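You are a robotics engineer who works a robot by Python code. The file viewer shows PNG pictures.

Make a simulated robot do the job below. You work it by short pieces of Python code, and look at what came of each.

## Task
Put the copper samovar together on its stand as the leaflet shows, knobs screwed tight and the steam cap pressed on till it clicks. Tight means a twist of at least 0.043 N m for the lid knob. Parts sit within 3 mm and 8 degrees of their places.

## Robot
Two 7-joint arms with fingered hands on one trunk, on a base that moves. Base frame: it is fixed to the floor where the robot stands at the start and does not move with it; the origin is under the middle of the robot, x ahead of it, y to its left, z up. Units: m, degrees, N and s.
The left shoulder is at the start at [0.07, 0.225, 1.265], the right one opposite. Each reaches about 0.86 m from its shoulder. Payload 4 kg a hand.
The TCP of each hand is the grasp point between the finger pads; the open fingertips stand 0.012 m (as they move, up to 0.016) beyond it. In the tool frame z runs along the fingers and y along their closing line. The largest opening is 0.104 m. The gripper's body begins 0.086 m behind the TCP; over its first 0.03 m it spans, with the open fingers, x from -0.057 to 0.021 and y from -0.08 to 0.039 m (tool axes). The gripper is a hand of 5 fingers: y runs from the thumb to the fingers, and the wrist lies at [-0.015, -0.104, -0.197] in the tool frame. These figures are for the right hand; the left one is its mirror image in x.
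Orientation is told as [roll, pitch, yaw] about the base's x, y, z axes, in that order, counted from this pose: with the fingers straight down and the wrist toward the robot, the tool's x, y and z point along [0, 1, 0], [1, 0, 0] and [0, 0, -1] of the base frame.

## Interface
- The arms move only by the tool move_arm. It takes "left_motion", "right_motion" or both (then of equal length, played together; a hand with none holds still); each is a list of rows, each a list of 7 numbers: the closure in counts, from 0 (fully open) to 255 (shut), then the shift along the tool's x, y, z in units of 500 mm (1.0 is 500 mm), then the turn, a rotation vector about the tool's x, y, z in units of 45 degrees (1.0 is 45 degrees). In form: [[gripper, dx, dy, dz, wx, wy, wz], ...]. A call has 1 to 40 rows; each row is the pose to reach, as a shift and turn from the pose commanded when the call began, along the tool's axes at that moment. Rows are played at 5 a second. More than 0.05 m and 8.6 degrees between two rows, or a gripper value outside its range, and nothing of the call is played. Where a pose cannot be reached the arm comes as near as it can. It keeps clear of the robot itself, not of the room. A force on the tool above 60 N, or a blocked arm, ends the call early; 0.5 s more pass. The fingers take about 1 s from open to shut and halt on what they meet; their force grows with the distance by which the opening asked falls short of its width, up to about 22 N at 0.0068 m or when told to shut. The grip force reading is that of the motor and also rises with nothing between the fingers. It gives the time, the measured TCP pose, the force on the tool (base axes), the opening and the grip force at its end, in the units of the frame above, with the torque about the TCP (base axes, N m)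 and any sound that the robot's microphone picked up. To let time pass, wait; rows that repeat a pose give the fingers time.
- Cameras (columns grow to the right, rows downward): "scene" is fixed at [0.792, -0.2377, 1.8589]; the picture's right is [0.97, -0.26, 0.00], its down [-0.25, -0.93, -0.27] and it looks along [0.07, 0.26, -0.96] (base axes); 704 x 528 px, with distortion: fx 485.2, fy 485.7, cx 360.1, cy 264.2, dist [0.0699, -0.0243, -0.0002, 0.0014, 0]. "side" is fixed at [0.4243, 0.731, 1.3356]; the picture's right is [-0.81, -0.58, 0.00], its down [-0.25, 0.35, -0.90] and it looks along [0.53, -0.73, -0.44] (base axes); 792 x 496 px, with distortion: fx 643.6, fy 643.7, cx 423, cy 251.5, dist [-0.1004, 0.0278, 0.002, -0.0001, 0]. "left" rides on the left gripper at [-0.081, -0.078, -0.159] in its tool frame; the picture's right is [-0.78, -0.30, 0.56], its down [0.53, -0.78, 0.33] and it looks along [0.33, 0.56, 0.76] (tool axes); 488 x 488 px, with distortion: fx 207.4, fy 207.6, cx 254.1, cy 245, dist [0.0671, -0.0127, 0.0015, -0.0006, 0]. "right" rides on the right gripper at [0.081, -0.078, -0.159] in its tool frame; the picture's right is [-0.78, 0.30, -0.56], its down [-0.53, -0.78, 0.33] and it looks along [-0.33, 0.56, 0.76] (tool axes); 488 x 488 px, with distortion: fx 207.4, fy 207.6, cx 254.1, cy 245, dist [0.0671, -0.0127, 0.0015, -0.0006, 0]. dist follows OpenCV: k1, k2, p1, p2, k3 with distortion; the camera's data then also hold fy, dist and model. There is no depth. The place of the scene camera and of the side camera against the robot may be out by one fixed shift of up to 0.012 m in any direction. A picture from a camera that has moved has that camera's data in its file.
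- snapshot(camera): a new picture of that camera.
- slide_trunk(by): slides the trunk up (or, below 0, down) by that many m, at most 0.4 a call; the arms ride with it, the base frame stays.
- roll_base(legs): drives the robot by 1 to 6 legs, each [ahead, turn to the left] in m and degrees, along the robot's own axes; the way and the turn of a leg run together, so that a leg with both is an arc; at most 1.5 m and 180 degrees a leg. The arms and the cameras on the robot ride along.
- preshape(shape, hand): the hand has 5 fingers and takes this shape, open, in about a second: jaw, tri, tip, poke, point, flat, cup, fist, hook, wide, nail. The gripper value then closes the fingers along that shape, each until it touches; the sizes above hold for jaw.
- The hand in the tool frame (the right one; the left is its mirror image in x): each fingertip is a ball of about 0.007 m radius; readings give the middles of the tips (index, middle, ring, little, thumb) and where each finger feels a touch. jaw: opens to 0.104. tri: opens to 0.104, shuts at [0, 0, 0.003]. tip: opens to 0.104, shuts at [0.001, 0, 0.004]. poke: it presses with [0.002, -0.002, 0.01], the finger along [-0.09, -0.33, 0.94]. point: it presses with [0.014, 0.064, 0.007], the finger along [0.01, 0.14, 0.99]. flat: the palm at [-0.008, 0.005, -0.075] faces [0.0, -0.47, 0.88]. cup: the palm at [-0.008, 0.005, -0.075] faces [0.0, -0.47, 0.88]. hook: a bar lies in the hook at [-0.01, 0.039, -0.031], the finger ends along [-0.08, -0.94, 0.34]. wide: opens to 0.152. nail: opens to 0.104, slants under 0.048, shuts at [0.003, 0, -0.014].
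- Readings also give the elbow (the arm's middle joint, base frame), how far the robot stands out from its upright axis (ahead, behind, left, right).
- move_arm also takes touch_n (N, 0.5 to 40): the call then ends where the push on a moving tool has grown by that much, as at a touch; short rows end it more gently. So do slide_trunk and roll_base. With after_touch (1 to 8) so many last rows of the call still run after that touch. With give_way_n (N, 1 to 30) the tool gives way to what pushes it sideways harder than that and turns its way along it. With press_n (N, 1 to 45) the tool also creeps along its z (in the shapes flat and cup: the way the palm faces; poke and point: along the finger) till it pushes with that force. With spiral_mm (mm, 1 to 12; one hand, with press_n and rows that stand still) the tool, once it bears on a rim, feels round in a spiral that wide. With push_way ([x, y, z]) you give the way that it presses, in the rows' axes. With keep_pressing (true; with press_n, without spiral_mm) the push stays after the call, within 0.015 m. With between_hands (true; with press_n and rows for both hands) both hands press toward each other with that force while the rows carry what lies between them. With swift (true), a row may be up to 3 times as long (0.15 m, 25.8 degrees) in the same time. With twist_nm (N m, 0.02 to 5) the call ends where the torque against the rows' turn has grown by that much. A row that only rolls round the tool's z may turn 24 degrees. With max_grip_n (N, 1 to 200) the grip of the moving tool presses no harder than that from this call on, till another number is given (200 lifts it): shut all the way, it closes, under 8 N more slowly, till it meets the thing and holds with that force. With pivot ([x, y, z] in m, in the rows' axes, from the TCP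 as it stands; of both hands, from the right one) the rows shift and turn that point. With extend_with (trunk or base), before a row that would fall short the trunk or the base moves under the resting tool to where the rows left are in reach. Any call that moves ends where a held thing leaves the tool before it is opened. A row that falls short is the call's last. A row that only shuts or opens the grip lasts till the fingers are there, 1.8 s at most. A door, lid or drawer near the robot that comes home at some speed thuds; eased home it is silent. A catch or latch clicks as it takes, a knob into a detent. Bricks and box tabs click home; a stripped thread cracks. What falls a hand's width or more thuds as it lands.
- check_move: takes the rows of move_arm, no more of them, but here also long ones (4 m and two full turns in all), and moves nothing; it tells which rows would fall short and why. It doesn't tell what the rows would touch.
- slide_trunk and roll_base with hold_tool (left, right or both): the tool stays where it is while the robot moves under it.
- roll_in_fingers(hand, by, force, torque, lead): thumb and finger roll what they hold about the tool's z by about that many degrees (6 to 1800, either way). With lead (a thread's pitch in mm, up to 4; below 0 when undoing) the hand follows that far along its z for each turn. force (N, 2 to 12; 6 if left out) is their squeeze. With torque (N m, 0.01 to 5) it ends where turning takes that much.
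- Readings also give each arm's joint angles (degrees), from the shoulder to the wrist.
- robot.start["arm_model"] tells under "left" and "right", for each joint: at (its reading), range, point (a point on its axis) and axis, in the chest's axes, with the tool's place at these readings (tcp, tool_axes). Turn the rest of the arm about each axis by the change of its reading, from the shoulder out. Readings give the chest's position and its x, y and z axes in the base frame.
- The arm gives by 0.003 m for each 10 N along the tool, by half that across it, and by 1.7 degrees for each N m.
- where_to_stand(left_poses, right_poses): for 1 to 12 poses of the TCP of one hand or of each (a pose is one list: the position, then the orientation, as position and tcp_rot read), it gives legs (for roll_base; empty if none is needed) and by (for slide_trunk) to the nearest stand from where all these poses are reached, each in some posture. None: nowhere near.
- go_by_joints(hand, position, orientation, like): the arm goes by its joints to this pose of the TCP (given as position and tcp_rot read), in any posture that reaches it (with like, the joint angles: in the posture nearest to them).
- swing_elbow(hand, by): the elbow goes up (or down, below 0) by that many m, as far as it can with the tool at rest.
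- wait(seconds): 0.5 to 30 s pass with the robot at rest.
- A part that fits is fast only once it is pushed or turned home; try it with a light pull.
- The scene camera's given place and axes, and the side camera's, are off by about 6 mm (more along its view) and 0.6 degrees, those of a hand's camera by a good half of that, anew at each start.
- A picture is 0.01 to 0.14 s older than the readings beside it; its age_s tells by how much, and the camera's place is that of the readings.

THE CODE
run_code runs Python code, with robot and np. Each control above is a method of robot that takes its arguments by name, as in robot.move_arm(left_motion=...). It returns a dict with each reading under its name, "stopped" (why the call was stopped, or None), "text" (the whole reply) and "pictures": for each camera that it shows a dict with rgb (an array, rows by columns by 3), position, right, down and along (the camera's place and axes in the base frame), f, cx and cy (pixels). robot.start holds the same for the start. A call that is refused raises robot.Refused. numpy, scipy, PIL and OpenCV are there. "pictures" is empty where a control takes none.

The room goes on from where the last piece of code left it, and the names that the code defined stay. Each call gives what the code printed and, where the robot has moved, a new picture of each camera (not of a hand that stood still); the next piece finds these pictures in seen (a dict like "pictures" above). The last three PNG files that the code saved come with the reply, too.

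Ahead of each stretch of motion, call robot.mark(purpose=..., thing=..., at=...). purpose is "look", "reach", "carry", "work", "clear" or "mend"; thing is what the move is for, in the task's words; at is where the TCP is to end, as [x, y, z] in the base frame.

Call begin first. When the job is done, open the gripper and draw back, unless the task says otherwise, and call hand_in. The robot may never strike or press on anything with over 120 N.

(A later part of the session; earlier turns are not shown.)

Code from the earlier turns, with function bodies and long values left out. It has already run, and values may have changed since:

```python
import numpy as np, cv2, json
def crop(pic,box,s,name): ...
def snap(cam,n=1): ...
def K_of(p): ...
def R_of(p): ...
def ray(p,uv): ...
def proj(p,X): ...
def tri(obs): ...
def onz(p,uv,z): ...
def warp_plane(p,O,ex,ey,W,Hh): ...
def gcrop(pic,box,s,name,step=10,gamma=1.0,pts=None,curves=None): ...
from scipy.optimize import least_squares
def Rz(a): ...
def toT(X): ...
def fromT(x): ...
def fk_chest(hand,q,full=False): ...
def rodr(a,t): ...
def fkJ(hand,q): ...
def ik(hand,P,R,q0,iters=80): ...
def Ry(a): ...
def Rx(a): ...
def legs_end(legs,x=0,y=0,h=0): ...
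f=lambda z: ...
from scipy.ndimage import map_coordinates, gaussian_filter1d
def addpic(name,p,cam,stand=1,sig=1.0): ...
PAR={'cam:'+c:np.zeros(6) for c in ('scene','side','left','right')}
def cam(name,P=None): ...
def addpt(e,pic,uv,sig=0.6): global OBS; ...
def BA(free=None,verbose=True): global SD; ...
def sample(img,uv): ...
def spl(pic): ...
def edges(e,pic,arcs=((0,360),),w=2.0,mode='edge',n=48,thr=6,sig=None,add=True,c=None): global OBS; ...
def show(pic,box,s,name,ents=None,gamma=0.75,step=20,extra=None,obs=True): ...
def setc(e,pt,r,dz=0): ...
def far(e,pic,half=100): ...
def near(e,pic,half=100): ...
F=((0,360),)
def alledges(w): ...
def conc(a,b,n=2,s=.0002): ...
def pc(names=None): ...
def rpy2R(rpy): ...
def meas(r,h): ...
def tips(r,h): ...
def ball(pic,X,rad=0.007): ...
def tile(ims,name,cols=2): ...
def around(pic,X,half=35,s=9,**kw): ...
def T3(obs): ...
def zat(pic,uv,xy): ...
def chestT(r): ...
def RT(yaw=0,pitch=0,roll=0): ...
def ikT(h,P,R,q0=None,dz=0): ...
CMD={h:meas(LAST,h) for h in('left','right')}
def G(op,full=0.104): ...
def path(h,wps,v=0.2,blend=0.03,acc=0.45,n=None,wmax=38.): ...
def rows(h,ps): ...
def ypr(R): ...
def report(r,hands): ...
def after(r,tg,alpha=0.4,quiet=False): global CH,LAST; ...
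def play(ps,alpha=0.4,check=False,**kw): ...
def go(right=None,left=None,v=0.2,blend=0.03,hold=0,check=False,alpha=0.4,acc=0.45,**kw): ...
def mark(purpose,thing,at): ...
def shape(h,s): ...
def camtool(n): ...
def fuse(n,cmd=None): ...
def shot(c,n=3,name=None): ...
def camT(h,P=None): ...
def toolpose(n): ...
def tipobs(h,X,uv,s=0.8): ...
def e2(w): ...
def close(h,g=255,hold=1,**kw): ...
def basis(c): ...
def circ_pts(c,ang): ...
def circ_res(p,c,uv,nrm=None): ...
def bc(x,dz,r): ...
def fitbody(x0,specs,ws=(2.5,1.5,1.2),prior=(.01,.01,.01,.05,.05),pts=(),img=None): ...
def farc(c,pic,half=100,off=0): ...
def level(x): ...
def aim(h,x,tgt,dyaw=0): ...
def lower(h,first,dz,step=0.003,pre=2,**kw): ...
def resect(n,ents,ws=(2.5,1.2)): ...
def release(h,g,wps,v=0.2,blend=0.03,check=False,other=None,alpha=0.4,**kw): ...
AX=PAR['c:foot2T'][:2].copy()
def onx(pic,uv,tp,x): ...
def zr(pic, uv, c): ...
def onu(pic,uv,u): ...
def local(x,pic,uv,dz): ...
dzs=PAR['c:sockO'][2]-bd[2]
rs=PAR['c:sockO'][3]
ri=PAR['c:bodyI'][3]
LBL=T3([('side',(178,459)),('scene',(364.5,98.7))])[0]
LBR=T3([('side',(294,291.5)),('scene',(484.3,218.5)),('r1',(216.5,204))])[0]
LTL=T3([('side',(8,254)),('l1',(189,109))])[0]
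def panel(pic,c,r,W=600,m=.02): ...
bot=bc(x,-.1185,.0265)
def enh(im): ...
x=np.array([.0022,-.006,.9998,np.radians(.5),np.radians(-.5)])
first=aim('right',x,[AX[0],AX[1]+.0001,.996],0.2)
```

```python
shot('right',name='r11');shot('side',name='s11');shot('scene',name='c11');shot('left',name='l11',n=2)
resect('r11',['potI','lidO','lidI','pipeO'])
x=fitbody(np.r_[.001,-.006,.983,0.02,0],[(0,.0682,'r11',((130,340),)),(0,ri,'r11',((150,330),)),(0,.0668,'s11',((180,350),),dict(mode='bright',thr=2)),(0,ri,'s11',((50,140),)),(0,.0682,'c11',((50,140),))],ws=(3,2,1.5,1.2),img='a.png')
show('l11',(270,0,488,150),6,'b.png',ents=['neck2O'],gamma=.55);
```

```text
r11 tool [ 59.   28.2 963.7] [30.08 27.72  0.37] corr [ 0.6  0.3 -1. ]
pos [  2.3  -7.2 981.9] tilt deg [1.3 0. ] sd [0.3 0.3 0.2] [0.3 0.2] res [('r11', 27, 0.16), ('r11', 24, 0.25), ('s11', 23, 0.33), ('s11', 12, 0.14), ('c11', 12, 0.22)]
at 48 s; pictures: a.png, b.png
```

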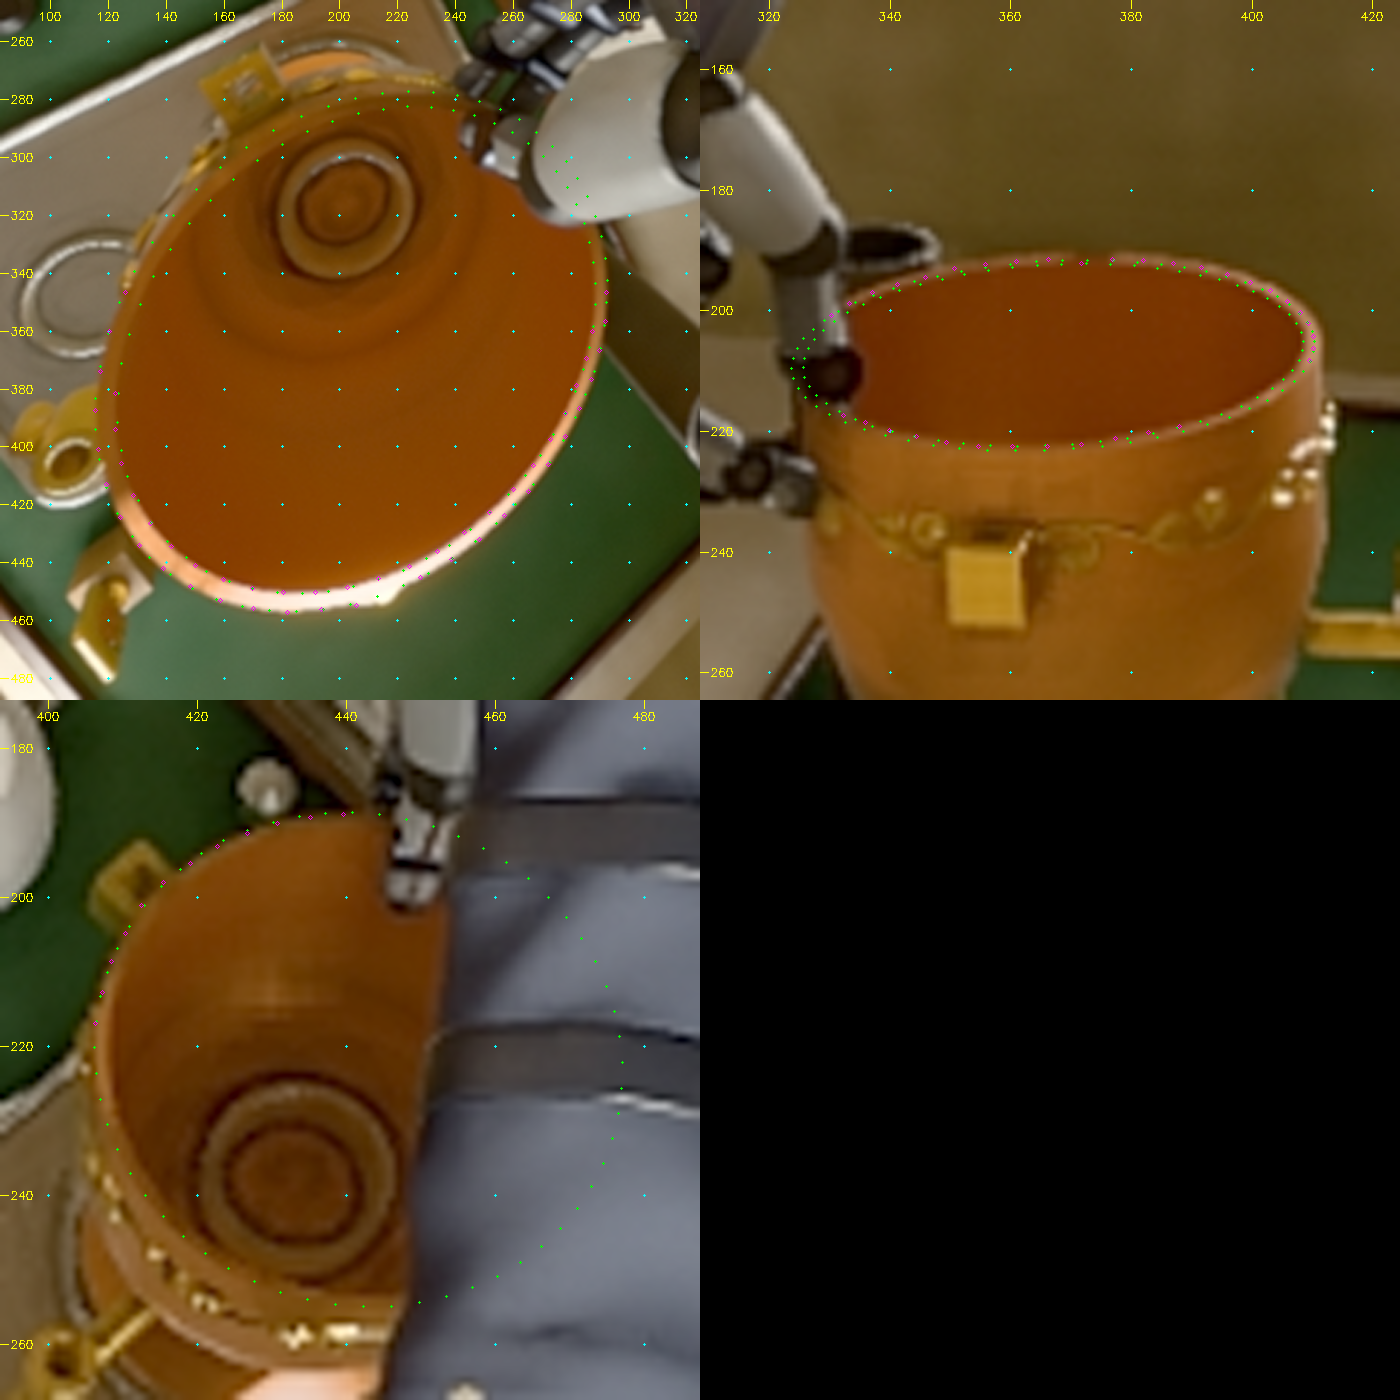

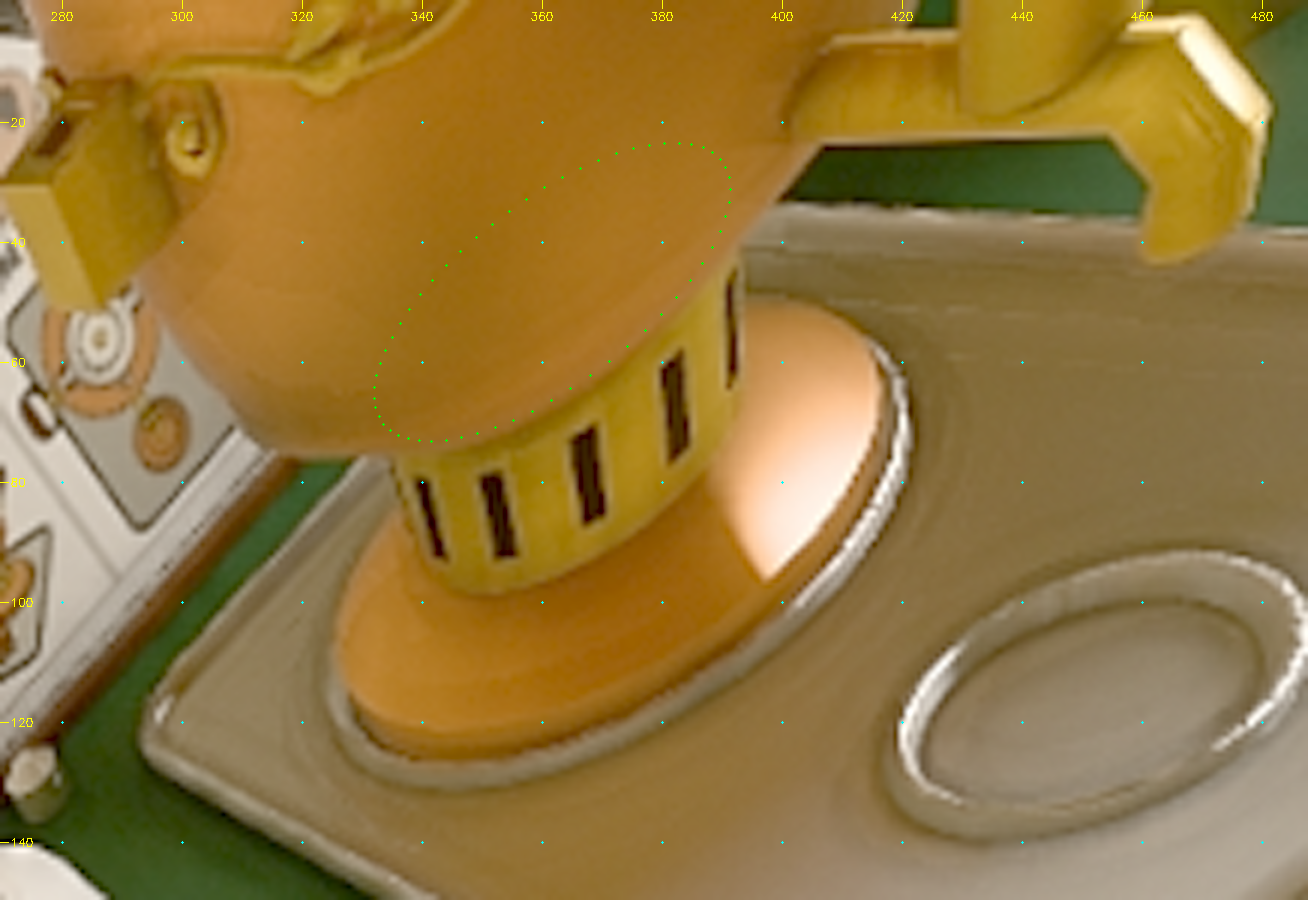

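```python
P,R=toolpose('r11');CMD['right']=(P+[0,0,.001],R)
pp=PAR['c:pipeO'][:3];p=np.array([pp[0],pp[1]+.0007,.944])
mark('reach','fire pipe',p)
r=release('right',G(.03),[((P[0],P[1],1.025),),((.085,-.09,1.03),RT(20,8),G(.055)),((p[0],p[1],1.0),RT(20),G(.062)),(p,)],v=0.16,blend=0.025)
shot('right',name='r12');shot('side',name='s12');shot('scene',name='c12');shot('left',name='l12',n=2)
PAR['c:body2O']=np.r_[AX,.9815,.0682];PAR['c:body2I']=np.r_[AX,.9815,ri];conc('c:body2O','c:body2I',3)
show('r12',(0,0,330,400),3.5,'a.png',ents=['body2O','pipeO','crownO','foot2O']);
```

```text
right miss mm [-2.1 -2.4  0.1] deg [0.03 0.22 0.1 ]
t 52.2 stopped: None
   right joints allow a turn about the tool's z of: [130.0, -80.0]
right P [  89.4 -142.5  944.1] ypr [20.1  0.2  0.1] F [-0.4 -0.3  0. ] M [-0.04 -0.03  0.  ] open 0.0616 grip 0.1 tri q [48.6, 33.5, -45.6, 84.3, 44.8, -66.3, 15.2]
at 52 s; pictures: scene, right, side, a.png
```

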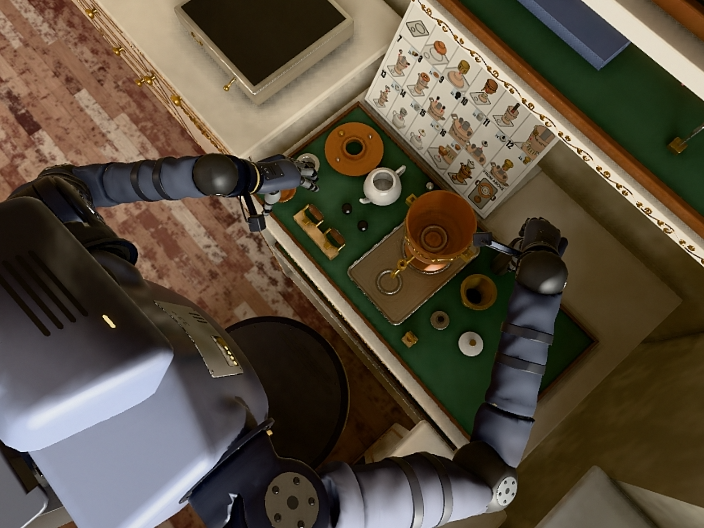

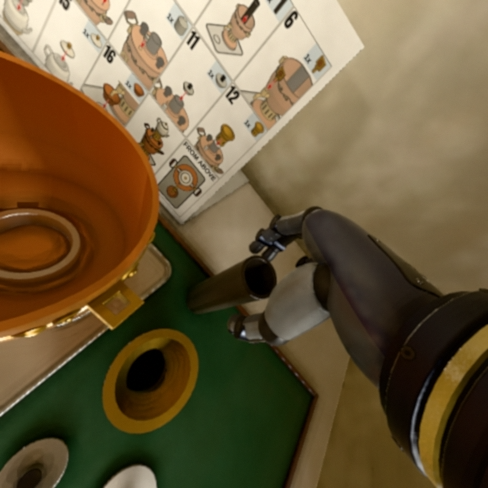

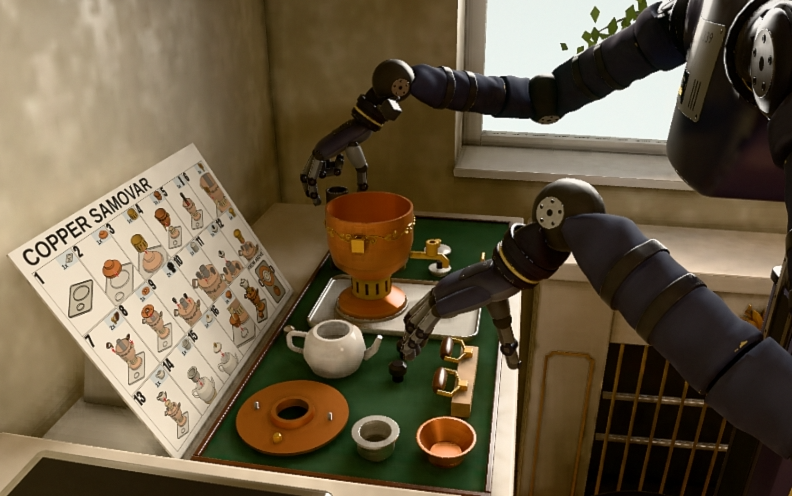

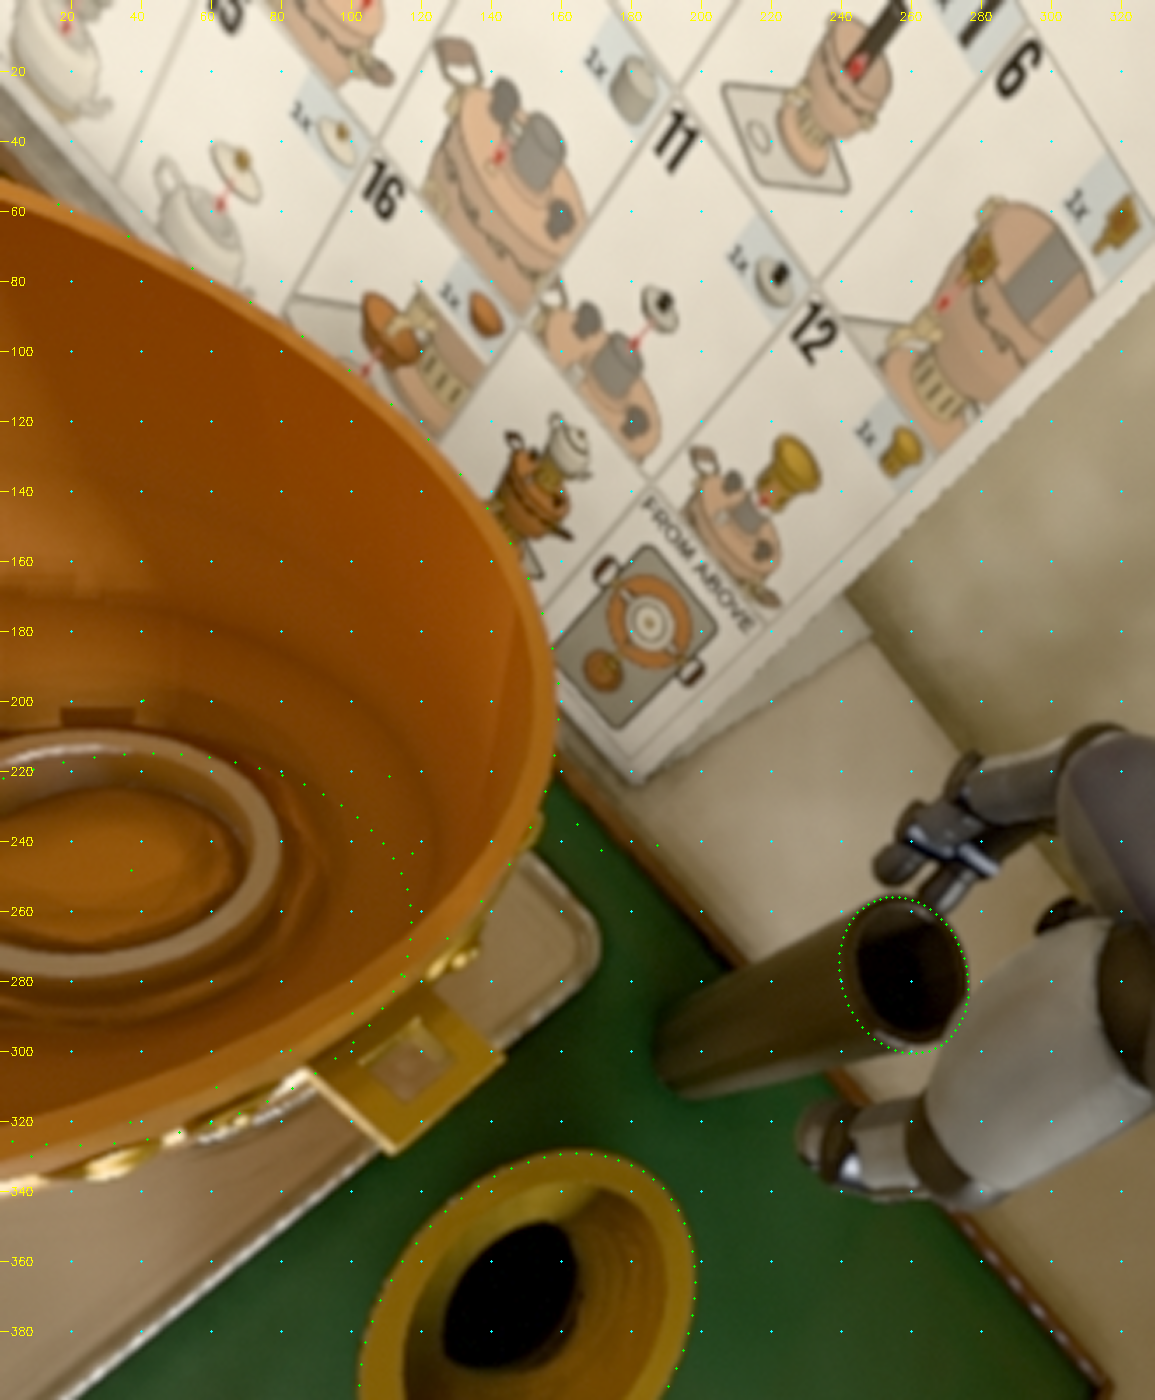

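```python
resect('r12',['crownO',('pipeO',((-30,200),)),('dampO',((-90,90),))])
xb=fitbody(np.r_[.001,-.007,.9815,0,0],[(0,.0678,'r12',((-130,40),)),(0,ri,'r12',((-130,40),)),(0,.0665,'s12',((180,350),),dict(mode='bright',thr=2)),(0,ri,'s12',((30,150),)),(0,.0678,'c12',((-60,140),)),(0,ri,'c12',((160,300),))],ws=(3,2,1.5,1.2),img='a.png')
print(zr('r12',(22,243),xb[:3]))
tile([around('c12',[0,-.007,.96],60,6,gamma=.6),around('s12',[-.1,-.009,.93],35,10),around('s12',[0,.07,.96],35,10),show('l12',(260,0,488,120),3.1,None,ents=[])],'b.png')
```

```text
r12 tool [  89.5 -143.3  943.6] [20.13  0.28  0.02] corr [-0.2 -0.6 -0.6]
pos [ -0.3  -8.3 981.7] tilt deg [ 0.3 -0.1] sd [0.2 0.1 0.2] [0.2 0.2] res [('r12', 21, 0.35), ('r12', 20, 0.15), ('s12', 23, 0.16), ('s12', 16, 0.25), ('c12', 26, 0.19), ('c12', 19, 0.19)]
(np.float64(3.8), np.float64(893.7))
at 52 s; pictures: a.png, b.png
```

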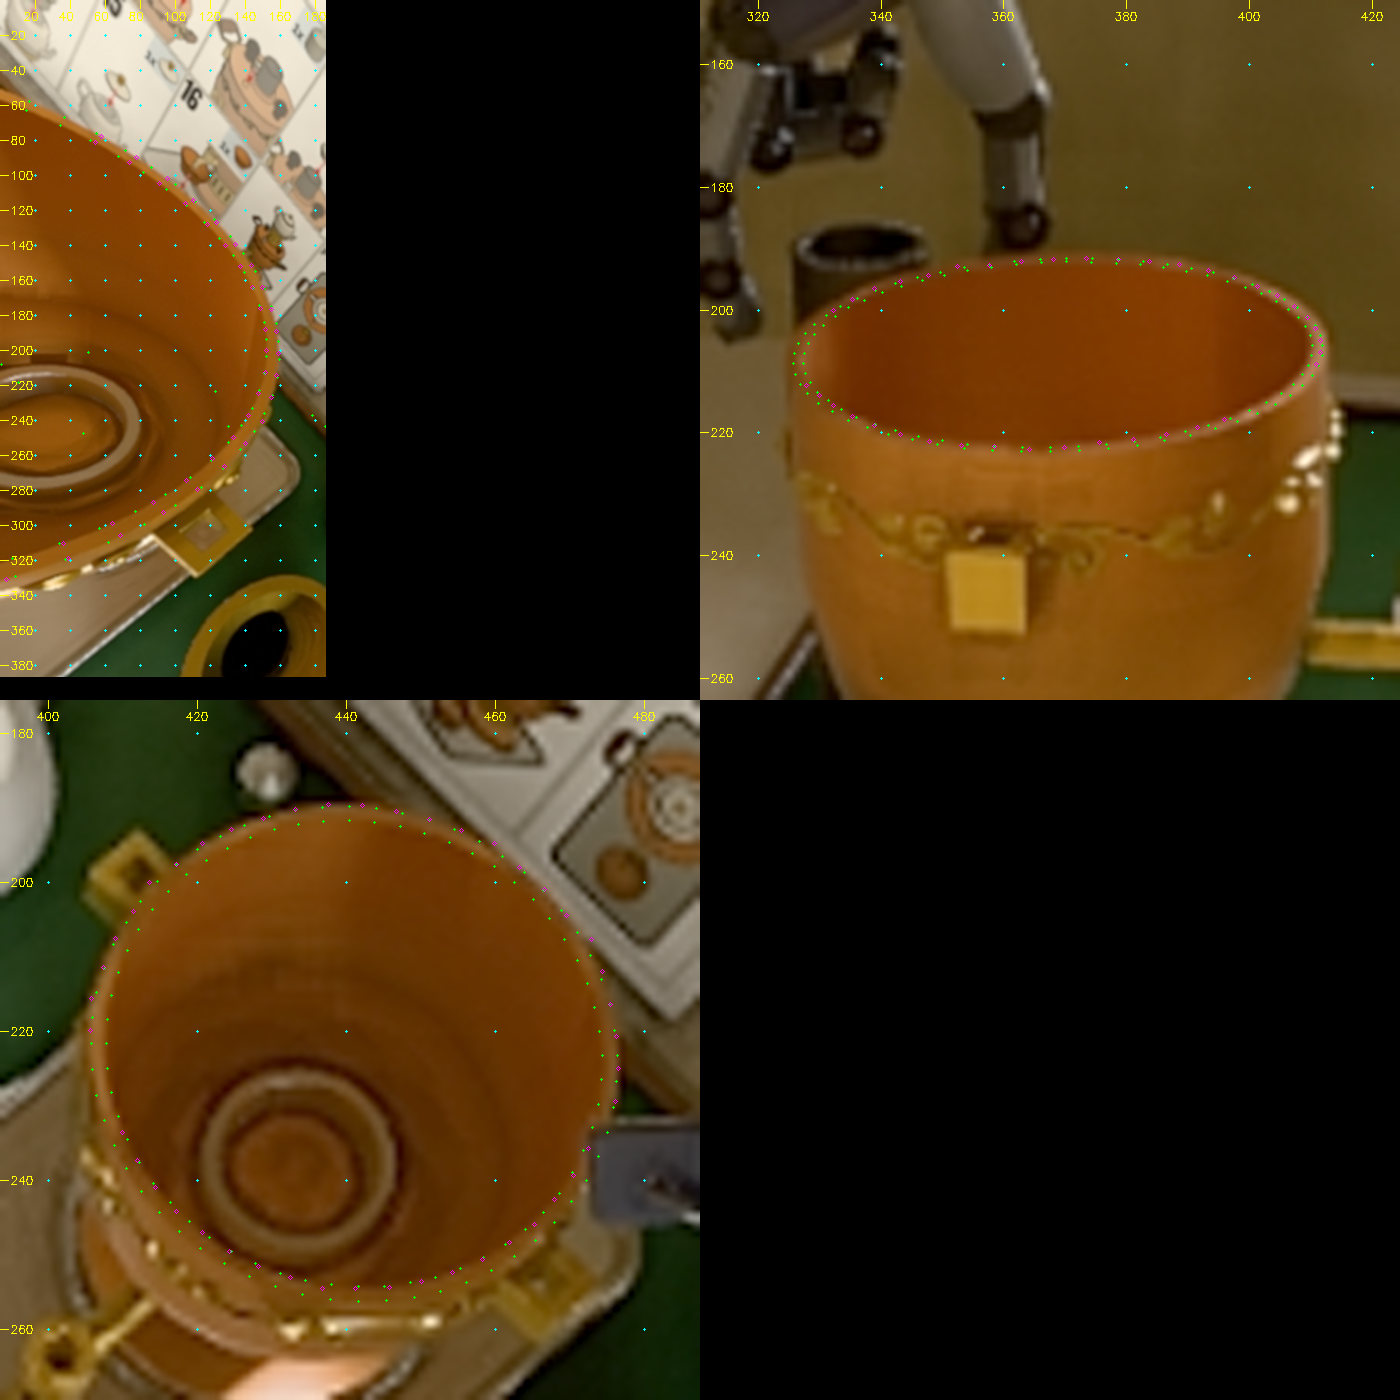

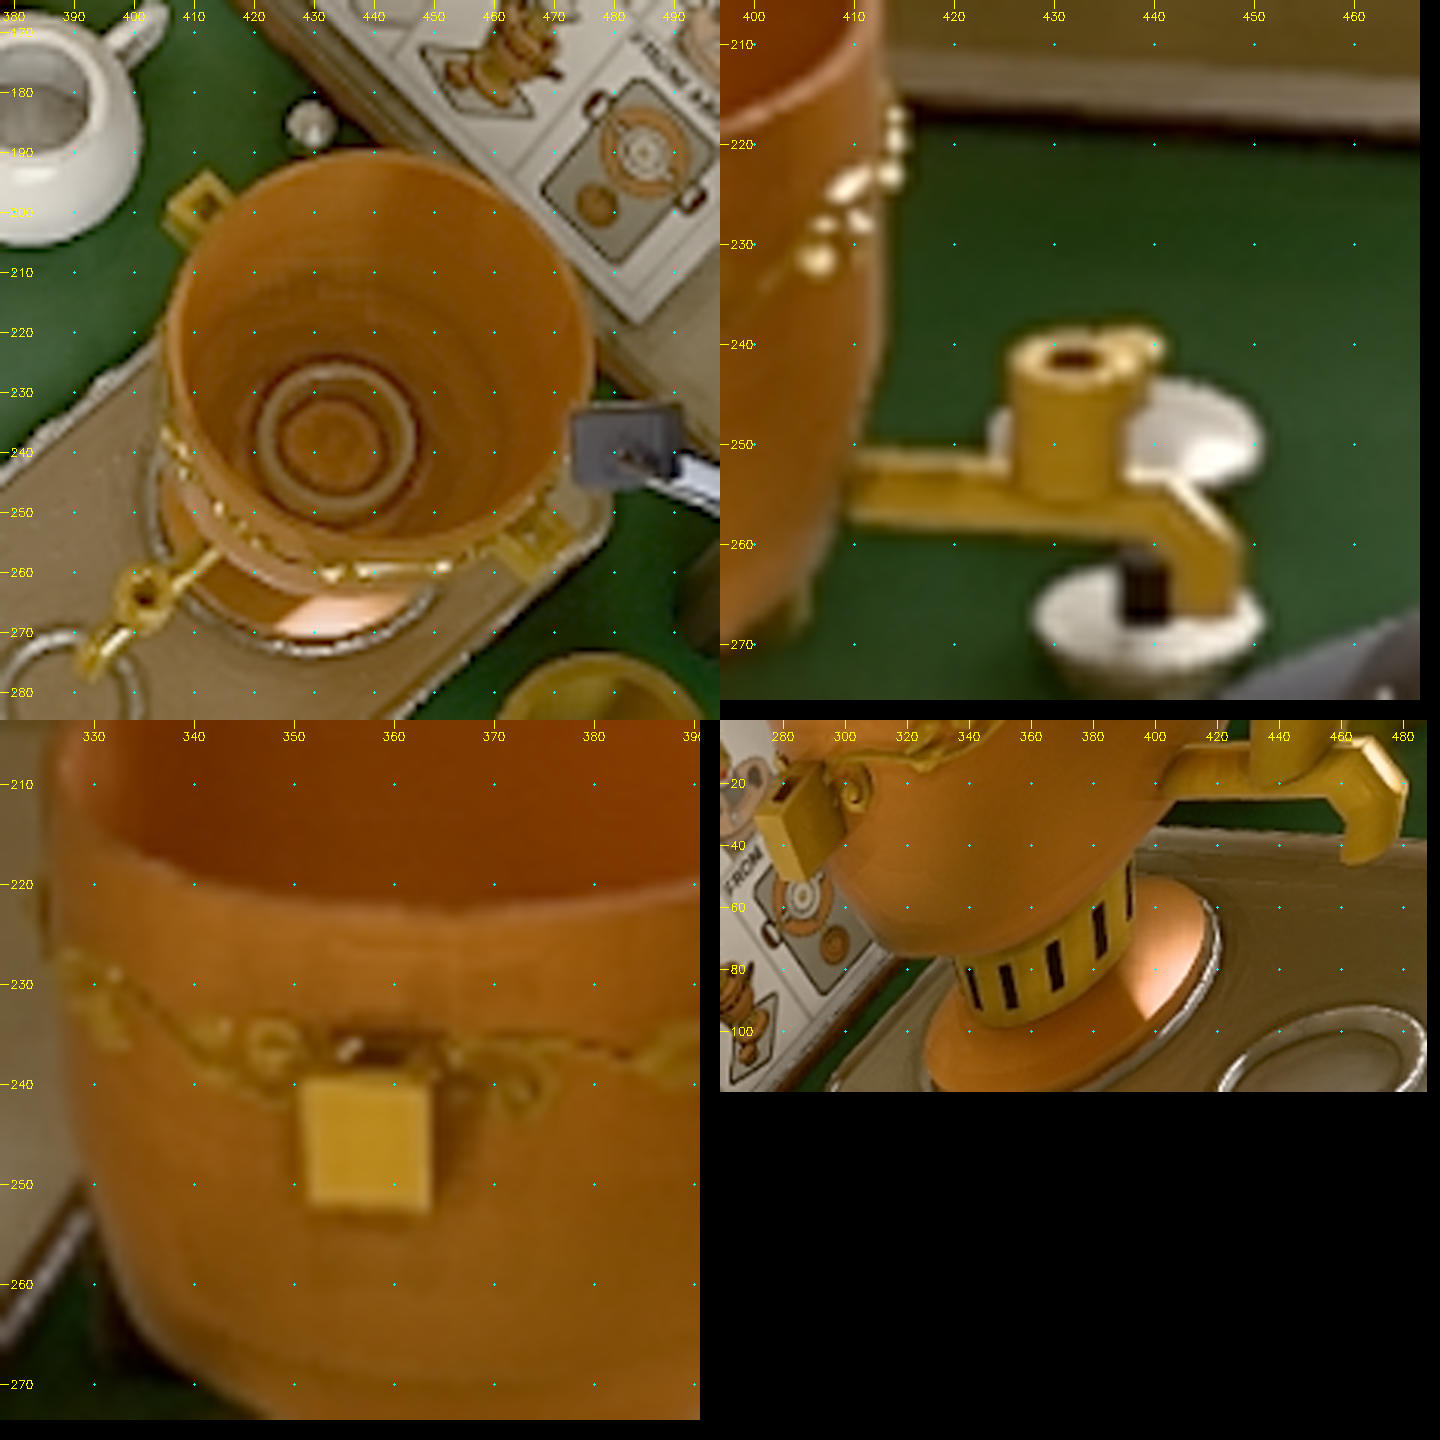

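```python
PAR['c:body2O']=np.r_[xb[:3],.0678];PAR['c:body2I']=np.r_[xb[:3],ri]
PAR['c:sock2O']=np.r_[xb[:2],.894,.0255];PAR['c:sock2I']=np.r_[xb[:2],.894,.0212];conc('c:sock2O','c:sock2I',3);conc('c:sock2O','c:body2O',2,.0005)
for w in(2.5,1.3):
    for e_ in('body2O','body2I'): edges(e_,'r12',((-130,40),),w=w)
    edges('body2I','s12',((30,150),),w=w);edges('body2O','c12',((-60,140),),w=w);edges('body2I','c12',((160,300),),w=w)
    for p_ in('r12','c12'): edges('sock2O',p_,w=w,thr=3);edges('sock2I',p_,w=w,thr=3)
    BA(free=['c:body2O','c:body2I','c:sock2O','c:sock2I','pic:r12'],verbose=False)
pc(['body2O','body2I','sock2O','sock2I'])
TAP=T3([('c12',(402,264.2)),('s12',(432.2,241.6))]);LUGL=T3([('c12',(412.3,198.8)),('s12',(357.5,236.5)),('l12',(280,23))]);LUGR=T3([('c12',(466.3,253.5)),('r12',(114.8,302.5))]);print(TAP,LUGL,LUGR)
def grab(h,P1,g1,R1=None,g=255,**kw):
    P,R=CMD[h];R1=R if R1 is None else R1
    r=play({h:[(np.array(P1),R1,g1),(np.array(P1),R1,g)]},0.0,**kw);print(r[h+'_fingertips']);return r
CMD['right']=toolpose('r12')
p=pp+RT(20)@[.0007,.0005,.0115]
r=grab('right',p,G(.052))
SK=PAR['c:sock2I'][:2].copy()
mark('carry','fire pipe',np.r_[SK,1.02])
r=go(right=[((p[0],p[1],1.02),),((.06,-.135,1.145),),((SK[0],SK[1],1.145),),((SK[0],SK[1],1.085),)],v=0.17,blend=0.025,hold=1,acc=.35)
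shot('right',name='r13');shot('side',name='s13');shot('scene',name='c13')
```

```text
c:body2O [ -0.2  -8.2 981.7  67.8] [0.2 0.2 0.2 0.1]
c:body2I [ -0.2  -8.2 981.7  64.3] [0.2 0.2 0.2 0.1]
c:sock2O [  0.7  -8.7 894.2  25.5] [0.2 0.3 0.8 0.1]
c:sock2I [  0.7  -8.8 894.2  21.3] [0.2 0.3 0.8 0.1]
(array([-0.0993, -0.0137,  0.9274]), [0.0001, 0.0001]) (array([-0.0021,  0.0686,  0.9639]), [0.0007, 0.001, 0.0007]) (array([ 0.0027, -0.0835,  0.9565]), [0.0004, 0.0004])
right miss mm [ 0.8  1.3 -0.2] deg [ 0.04 -0.11  0.01]
t 54.3 stopped: None
   right_touch: [[0.0066, 0.0154, 0.0037], [-0.0064, 0.0174, 0.0038], -, -, [0.0001, -0.0214, 0.0031]]
   right joints allow a turn about the tool's z of: [130.0, -80.0]
right P [  92.6 -138.7  943.4] ypr [20.1  0.2  0.1] F [-0.1  0.  -0.8] M [-0.01  0.04  0.04] open 0.03 grip 15.9 tri q [48.9, 32.7, -45.8, 83.7, 44.4, -66.4, 15.2]
[[0.0091, 0.0198, 0.0035], [-0.0091, 0.0216, 0.0043], [-0.0251, -0.0071, -0.0618], [-0.0363, -0.0083, -0.0671], [0.0008, -0.0254, 0.0028]]
right miss mm [-1.4  1.  -0.8] deg [ 0.04 -0.11  0.01]
t 57.8 stopped: None
   right_touch: [[0.0068, 0.0165, 0.0044], [-0.0083, 0.0186, 0.0039], -, -, [-0.0022, -0.0201, 0.0035]]
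   right joints allow a turn about the tool's z of: [150.0, -190.0]
right P [  -0.7   -7.8 1084.2] ypr [20.1  0.2  0.1] F [-0.7  0.7 -1.2] M [ 0.   -0.01  0.01] open 0.0272 grip 21.6 tri q [61.4, 23.7, -50.2, 106.2, 42.6, -94.2, 39.5]
at 58 s; pictures: scene, right, side
```

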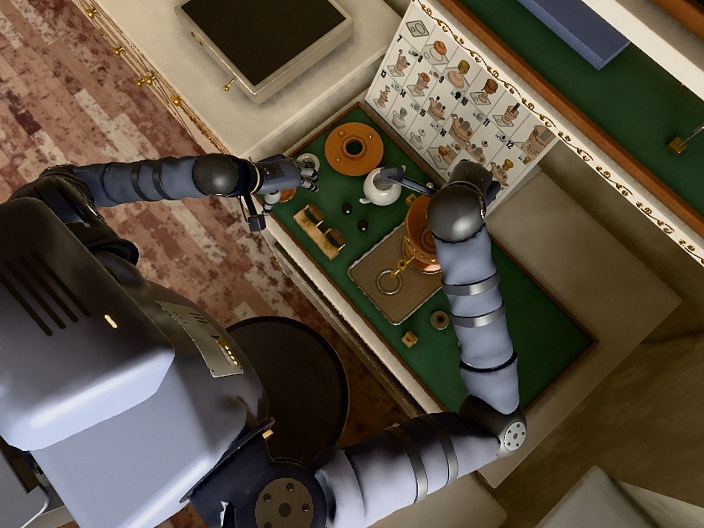

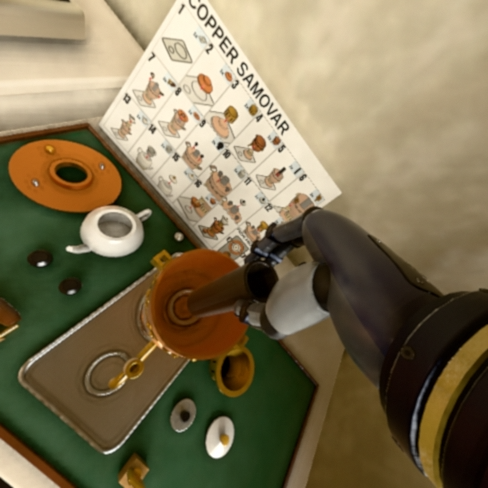

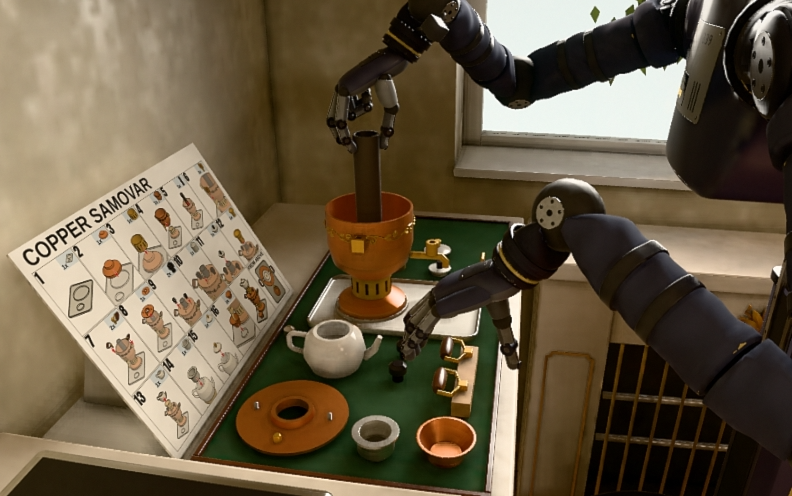

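```python
def findedge(pic,q,nr,w,thr=4):
    img=spl(pic);t=np.c_[-nr[:,1],nr[:,0]];s=np.arange(-w-3,w+3.01,0.125)
    prof=sum(sample(img,q[:,None]+s[None,:,None]*nr[:,None]+k*t[:,None]) for k in(-.7,0,.7))/3;out=np.full(q.shape,np.nan)
    for i in range(len(q)):
        g=np.linalg.norm(gaussian_filter1d(prof[i],2.5,axis=0,order=1),axis=1)*8
        ks=[k for k in range(1,len(s)-1) if abs(s[k])<=w and g[k]>g[k-1] and g[k]>=g[k+1] and g[k]>thr]
        if ks:
            k=max(ks,key=lambda k:g[k]*np.exp(-.5*(s[k]/(0.7*w))**2));out[i]=q[i]+(s[k]+0.125*0.5*(g[k-1]-g[k+1])/(g[k-1]-2*g[k]+g[k+1]))*nr[i]
    return out
def cylsil(p,x,r,dzs_,side):
    B=basis(bc(x,0,r));n=B[2];o=p['position']-x[:3];o-=n*(o@n);D=np.linalg.norm(o);o/=D;b=np.cross(n,o);c=r/D
    X=x[:3]+np.array(dzs_)[:,None]*n+r*(c*o+side*np.sqrt(1-c*c)*b);q=proj(p,X);t=proj(p,X+1e-4*n)-q;t/=np.linalg.norm(t,axis=1)[:,None]
    return q,np.c_[t[:,1],-t[:,0]]
def fitcyl(x0,r0,circs,cyls,ws=(3,2,1.3),img=None,prior=(.01,.01,.005,.05,.05,.001),half=70):
    x=np.r_[np.r_[x0,0,0][:5],r0];xi=x.copy();C={s[2]:cam(s[2]) for s in circs};C.update({s[0]:cam(s[0]) for s in cyls})
    for w in ws:
        E=[edges(None,s[2],s[3] or F,w=w,add=False,c=bc(x,s[0],s[1] or x[5]),thr=3) for s in circs]
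        L=[(s[0],sd,s[1],findedge(s[0],*cylsil(C[s[0]],x,x[5],s[1],sd),w)) for s in cyls for sd in(s[2] if len(s)>2 else(1,-1))]
        def parts(x):
            o=[circ_res(C[s[2]],bc(x,s[0],s[1] or x[5]),e) for s,e in zip(circs,E) if len(e)>2]
            for pic,sd,dz,e in L:
                q,nr=cylsil(C[pic],x,x[5],dz,sd);d=((e-q)*nr).sum(1);o.append(d[np.isfinite(d)])
            return o
        s_=least_squares(lambda x:np.concatenate(parts(x)+[0.5*(x-xi)/np.array(prior)]),x,loss='soft_l1',f_scale=0.3,x_scale=[.001]*3+[.02]*2+[.001]);x=s_.x
    sd=np.sqrt(np.diag(np.linalg.inv(s_.jac.T@s_.jac)))*0.6
    print('pos',(x[:3]*1e3).round(1),'tilt',np.degrees(x[3:5]).round(1),'r',round(x[5]*1e3,1),'sd',(sd[:3]*1e3).round(1),np.degrees(sd[3:5]).round(1),[(len(o),round(float(np.median(np.abs(o))),2)) for o in parts(x) if len(o)])
    if img:
        ims=[]
        for pic in C:
            cs=[bc(x,s[0],s[1] or x[5]) for s in circs];mid=bc(x,np.mean([s[0] for s in circs]),0)[:3];u,v=proj(C[pic],mid).astype(int);sc=350/half
            box=(u-half,v-half,u+half,v+half);im=show(pic,box,sc,None,ents=[],extra=cs,gamma=.55)
            for e in [e for s,e in zip(circs,E) if s[2]==pic]+[l[3] for l in L if l[0]==pic]:
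                for a,b in e.reshape(-1,2):
                    if np.isfinite(a): cv2.circle(im,(int(round((a-max(box[0],0)+.5)*sc-.5)),int(round((b-max(box[1],0)+.5)*sc-.5))),2,(255,0,255),1)
            ims.append(im)
        tile(ims,img,2)
    return x[:5]
resect('r13',['potI','lidO','lidI','dampO','tlidO',('body2O',((20,230),))])
x0=toolpose('r13')[0]+[0,0,.0115]
x=fitcyl(x0,.0197,[(0,None,'r13',((30,150),)),(-.149,None,'r13',farc(x0,'r13',80,180)),(0,None,'s13',((200,340),))],[('s13',np.linspace(-.03,-.125,16)),('r13',np.linspace(-.035,-.14,16))],img='a.png')
print('bottom',bc(x,-.149,0)[:3])
show('r13',(10,240,260,460),5.5,'b.png',ents=['body2O','sock2I','ringS'],step=10);
```

```text
r13 tool [   0.5   -8.2 1084.4] [19.97  0.18  0.03] corr [0.9 0.1 0.3]
pos [   2.4  -10.  1095.8] tilt [0.9 0.4] r 19.6 sd [0.3 0.3 0.3] [0.2 0.2] [(16, 0.15), (21, 0.4), (19, 0.12), (16, 0.25), (16, 0.17), (13, 0.22), (16, 0.29)]
bottom [-0.0001 -0.0111  0.9468]
at 58 s; pictures: a.png, b.png
```

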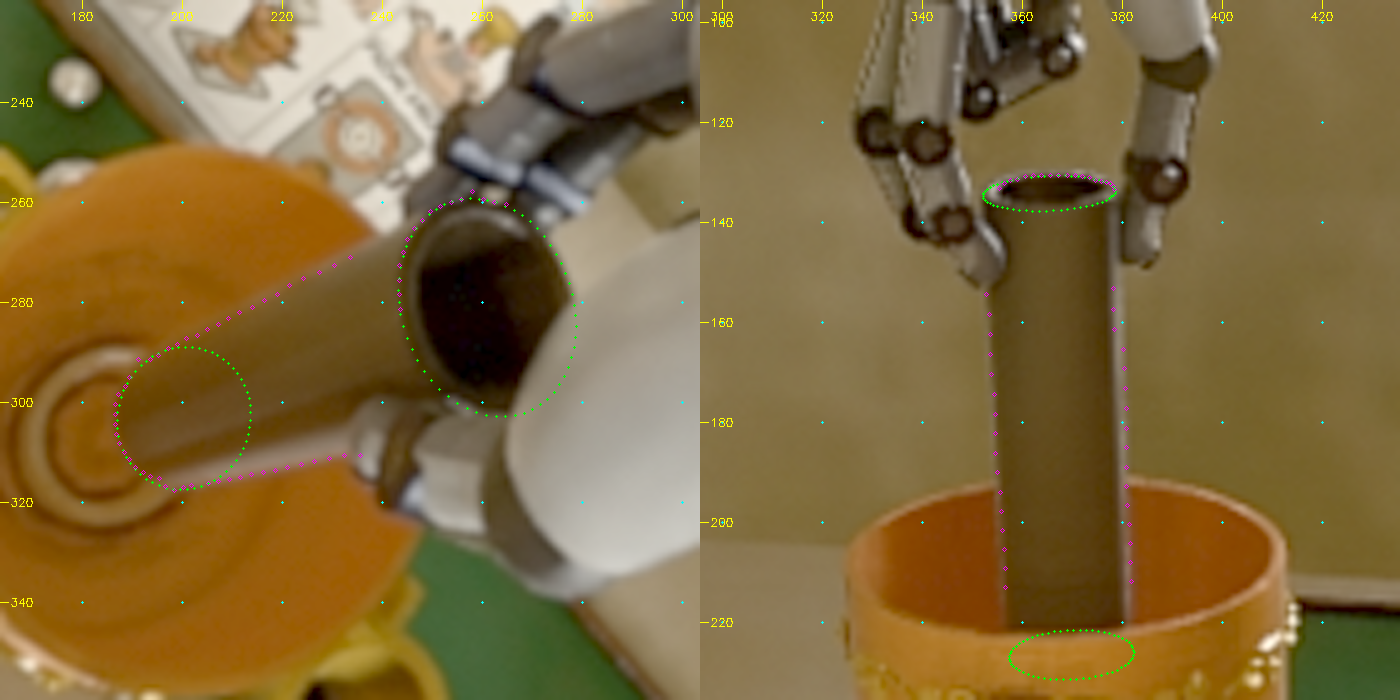

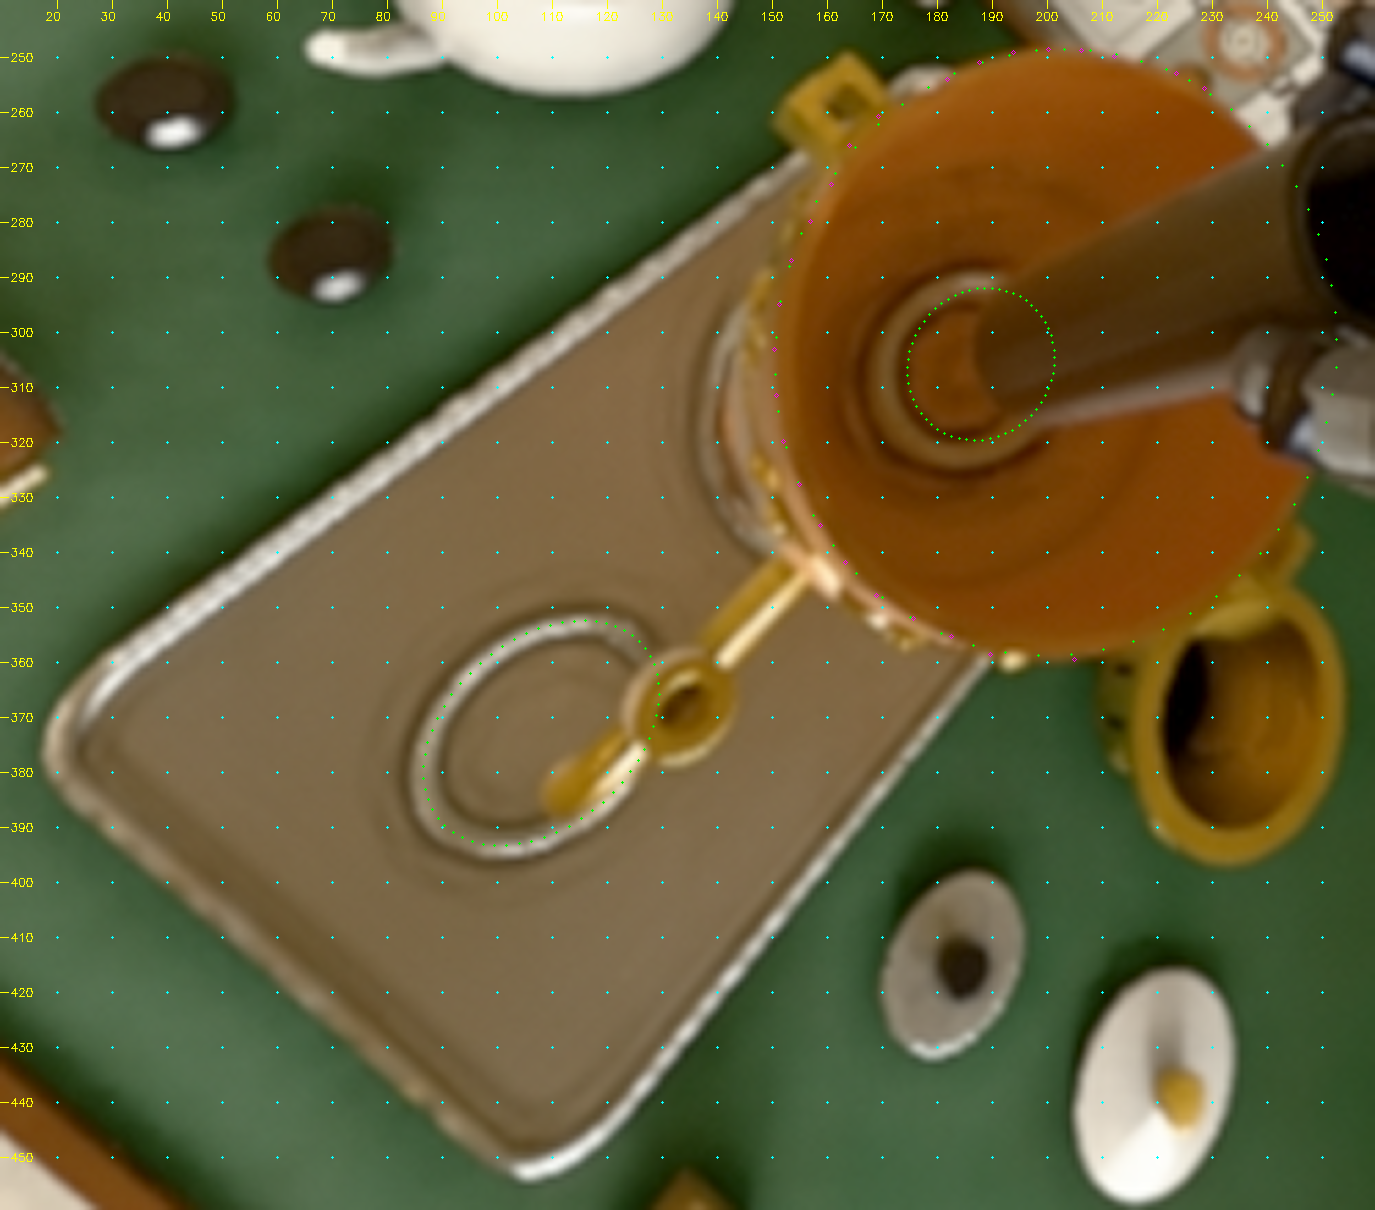

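```python
PAR['c:sock2O'][:3]=PAR['c:sock2I'][:3]=[-.0002,-.0078,.890]
for w in(2,1.2):
    for p_ in('r12','c12'): edges('sock2O',p_,w=w,thr=3);edges('sock2I',p_,w=w,thr=3)
    edges('sock2O','r13',((20,220),),w=w,thr=3);edges('sock2I','r13',((20,220),),w=w,thr=3)
    BA(free=['c:body2O','c:body2I','c:sock2O','c:sock2I','pic:r12','pic:r13'],verbose=True if w<2 else False)
pc(['body2O','sock2O','sock2I']);print(toolpose('r13')[0])
print('tap',T3([('c12',(402,264.2)),('s12',(432.2,241.6)),('r13',(134,367.3))]),'lugL',T3([('c12',(412.3,198.8)),('s12',(357.5,236.5)),('l12',(280,23)),('r13',(163.3,258))]))
tile([around('r13',PAR['c:sock2O'][:3],30,11,ents=['sock2O','sock2I']),around('c12',PAR['c:sock2O'][:3],22,15,ents=['sock2O','sock2I'])],'a.png')
```

```text
c:body2O [ -0.4  -8.2 981.7  67.9] [0.2 0.1 0.2 0.1]
c:sock2O [ -0.6  -8.1 891.6  27.1] [0.2 0.2 0.5 0.1]
c:sock2I [ -0.6  -8.3 891.6  22.6] [0.2 0.2 0.5 0.1]
[ 0.0003 -0.008   1.0844]
tap (array([-0.0989, -0.0125,  0.9273]), [0.0012, 0.0006, 0.0016]) lugL (array([-0.0024,  0.0688,  0.964 ]), [0.0007, 0.0012, 0.0005, 0.0007])
at 58 s; pictures: a.png
```

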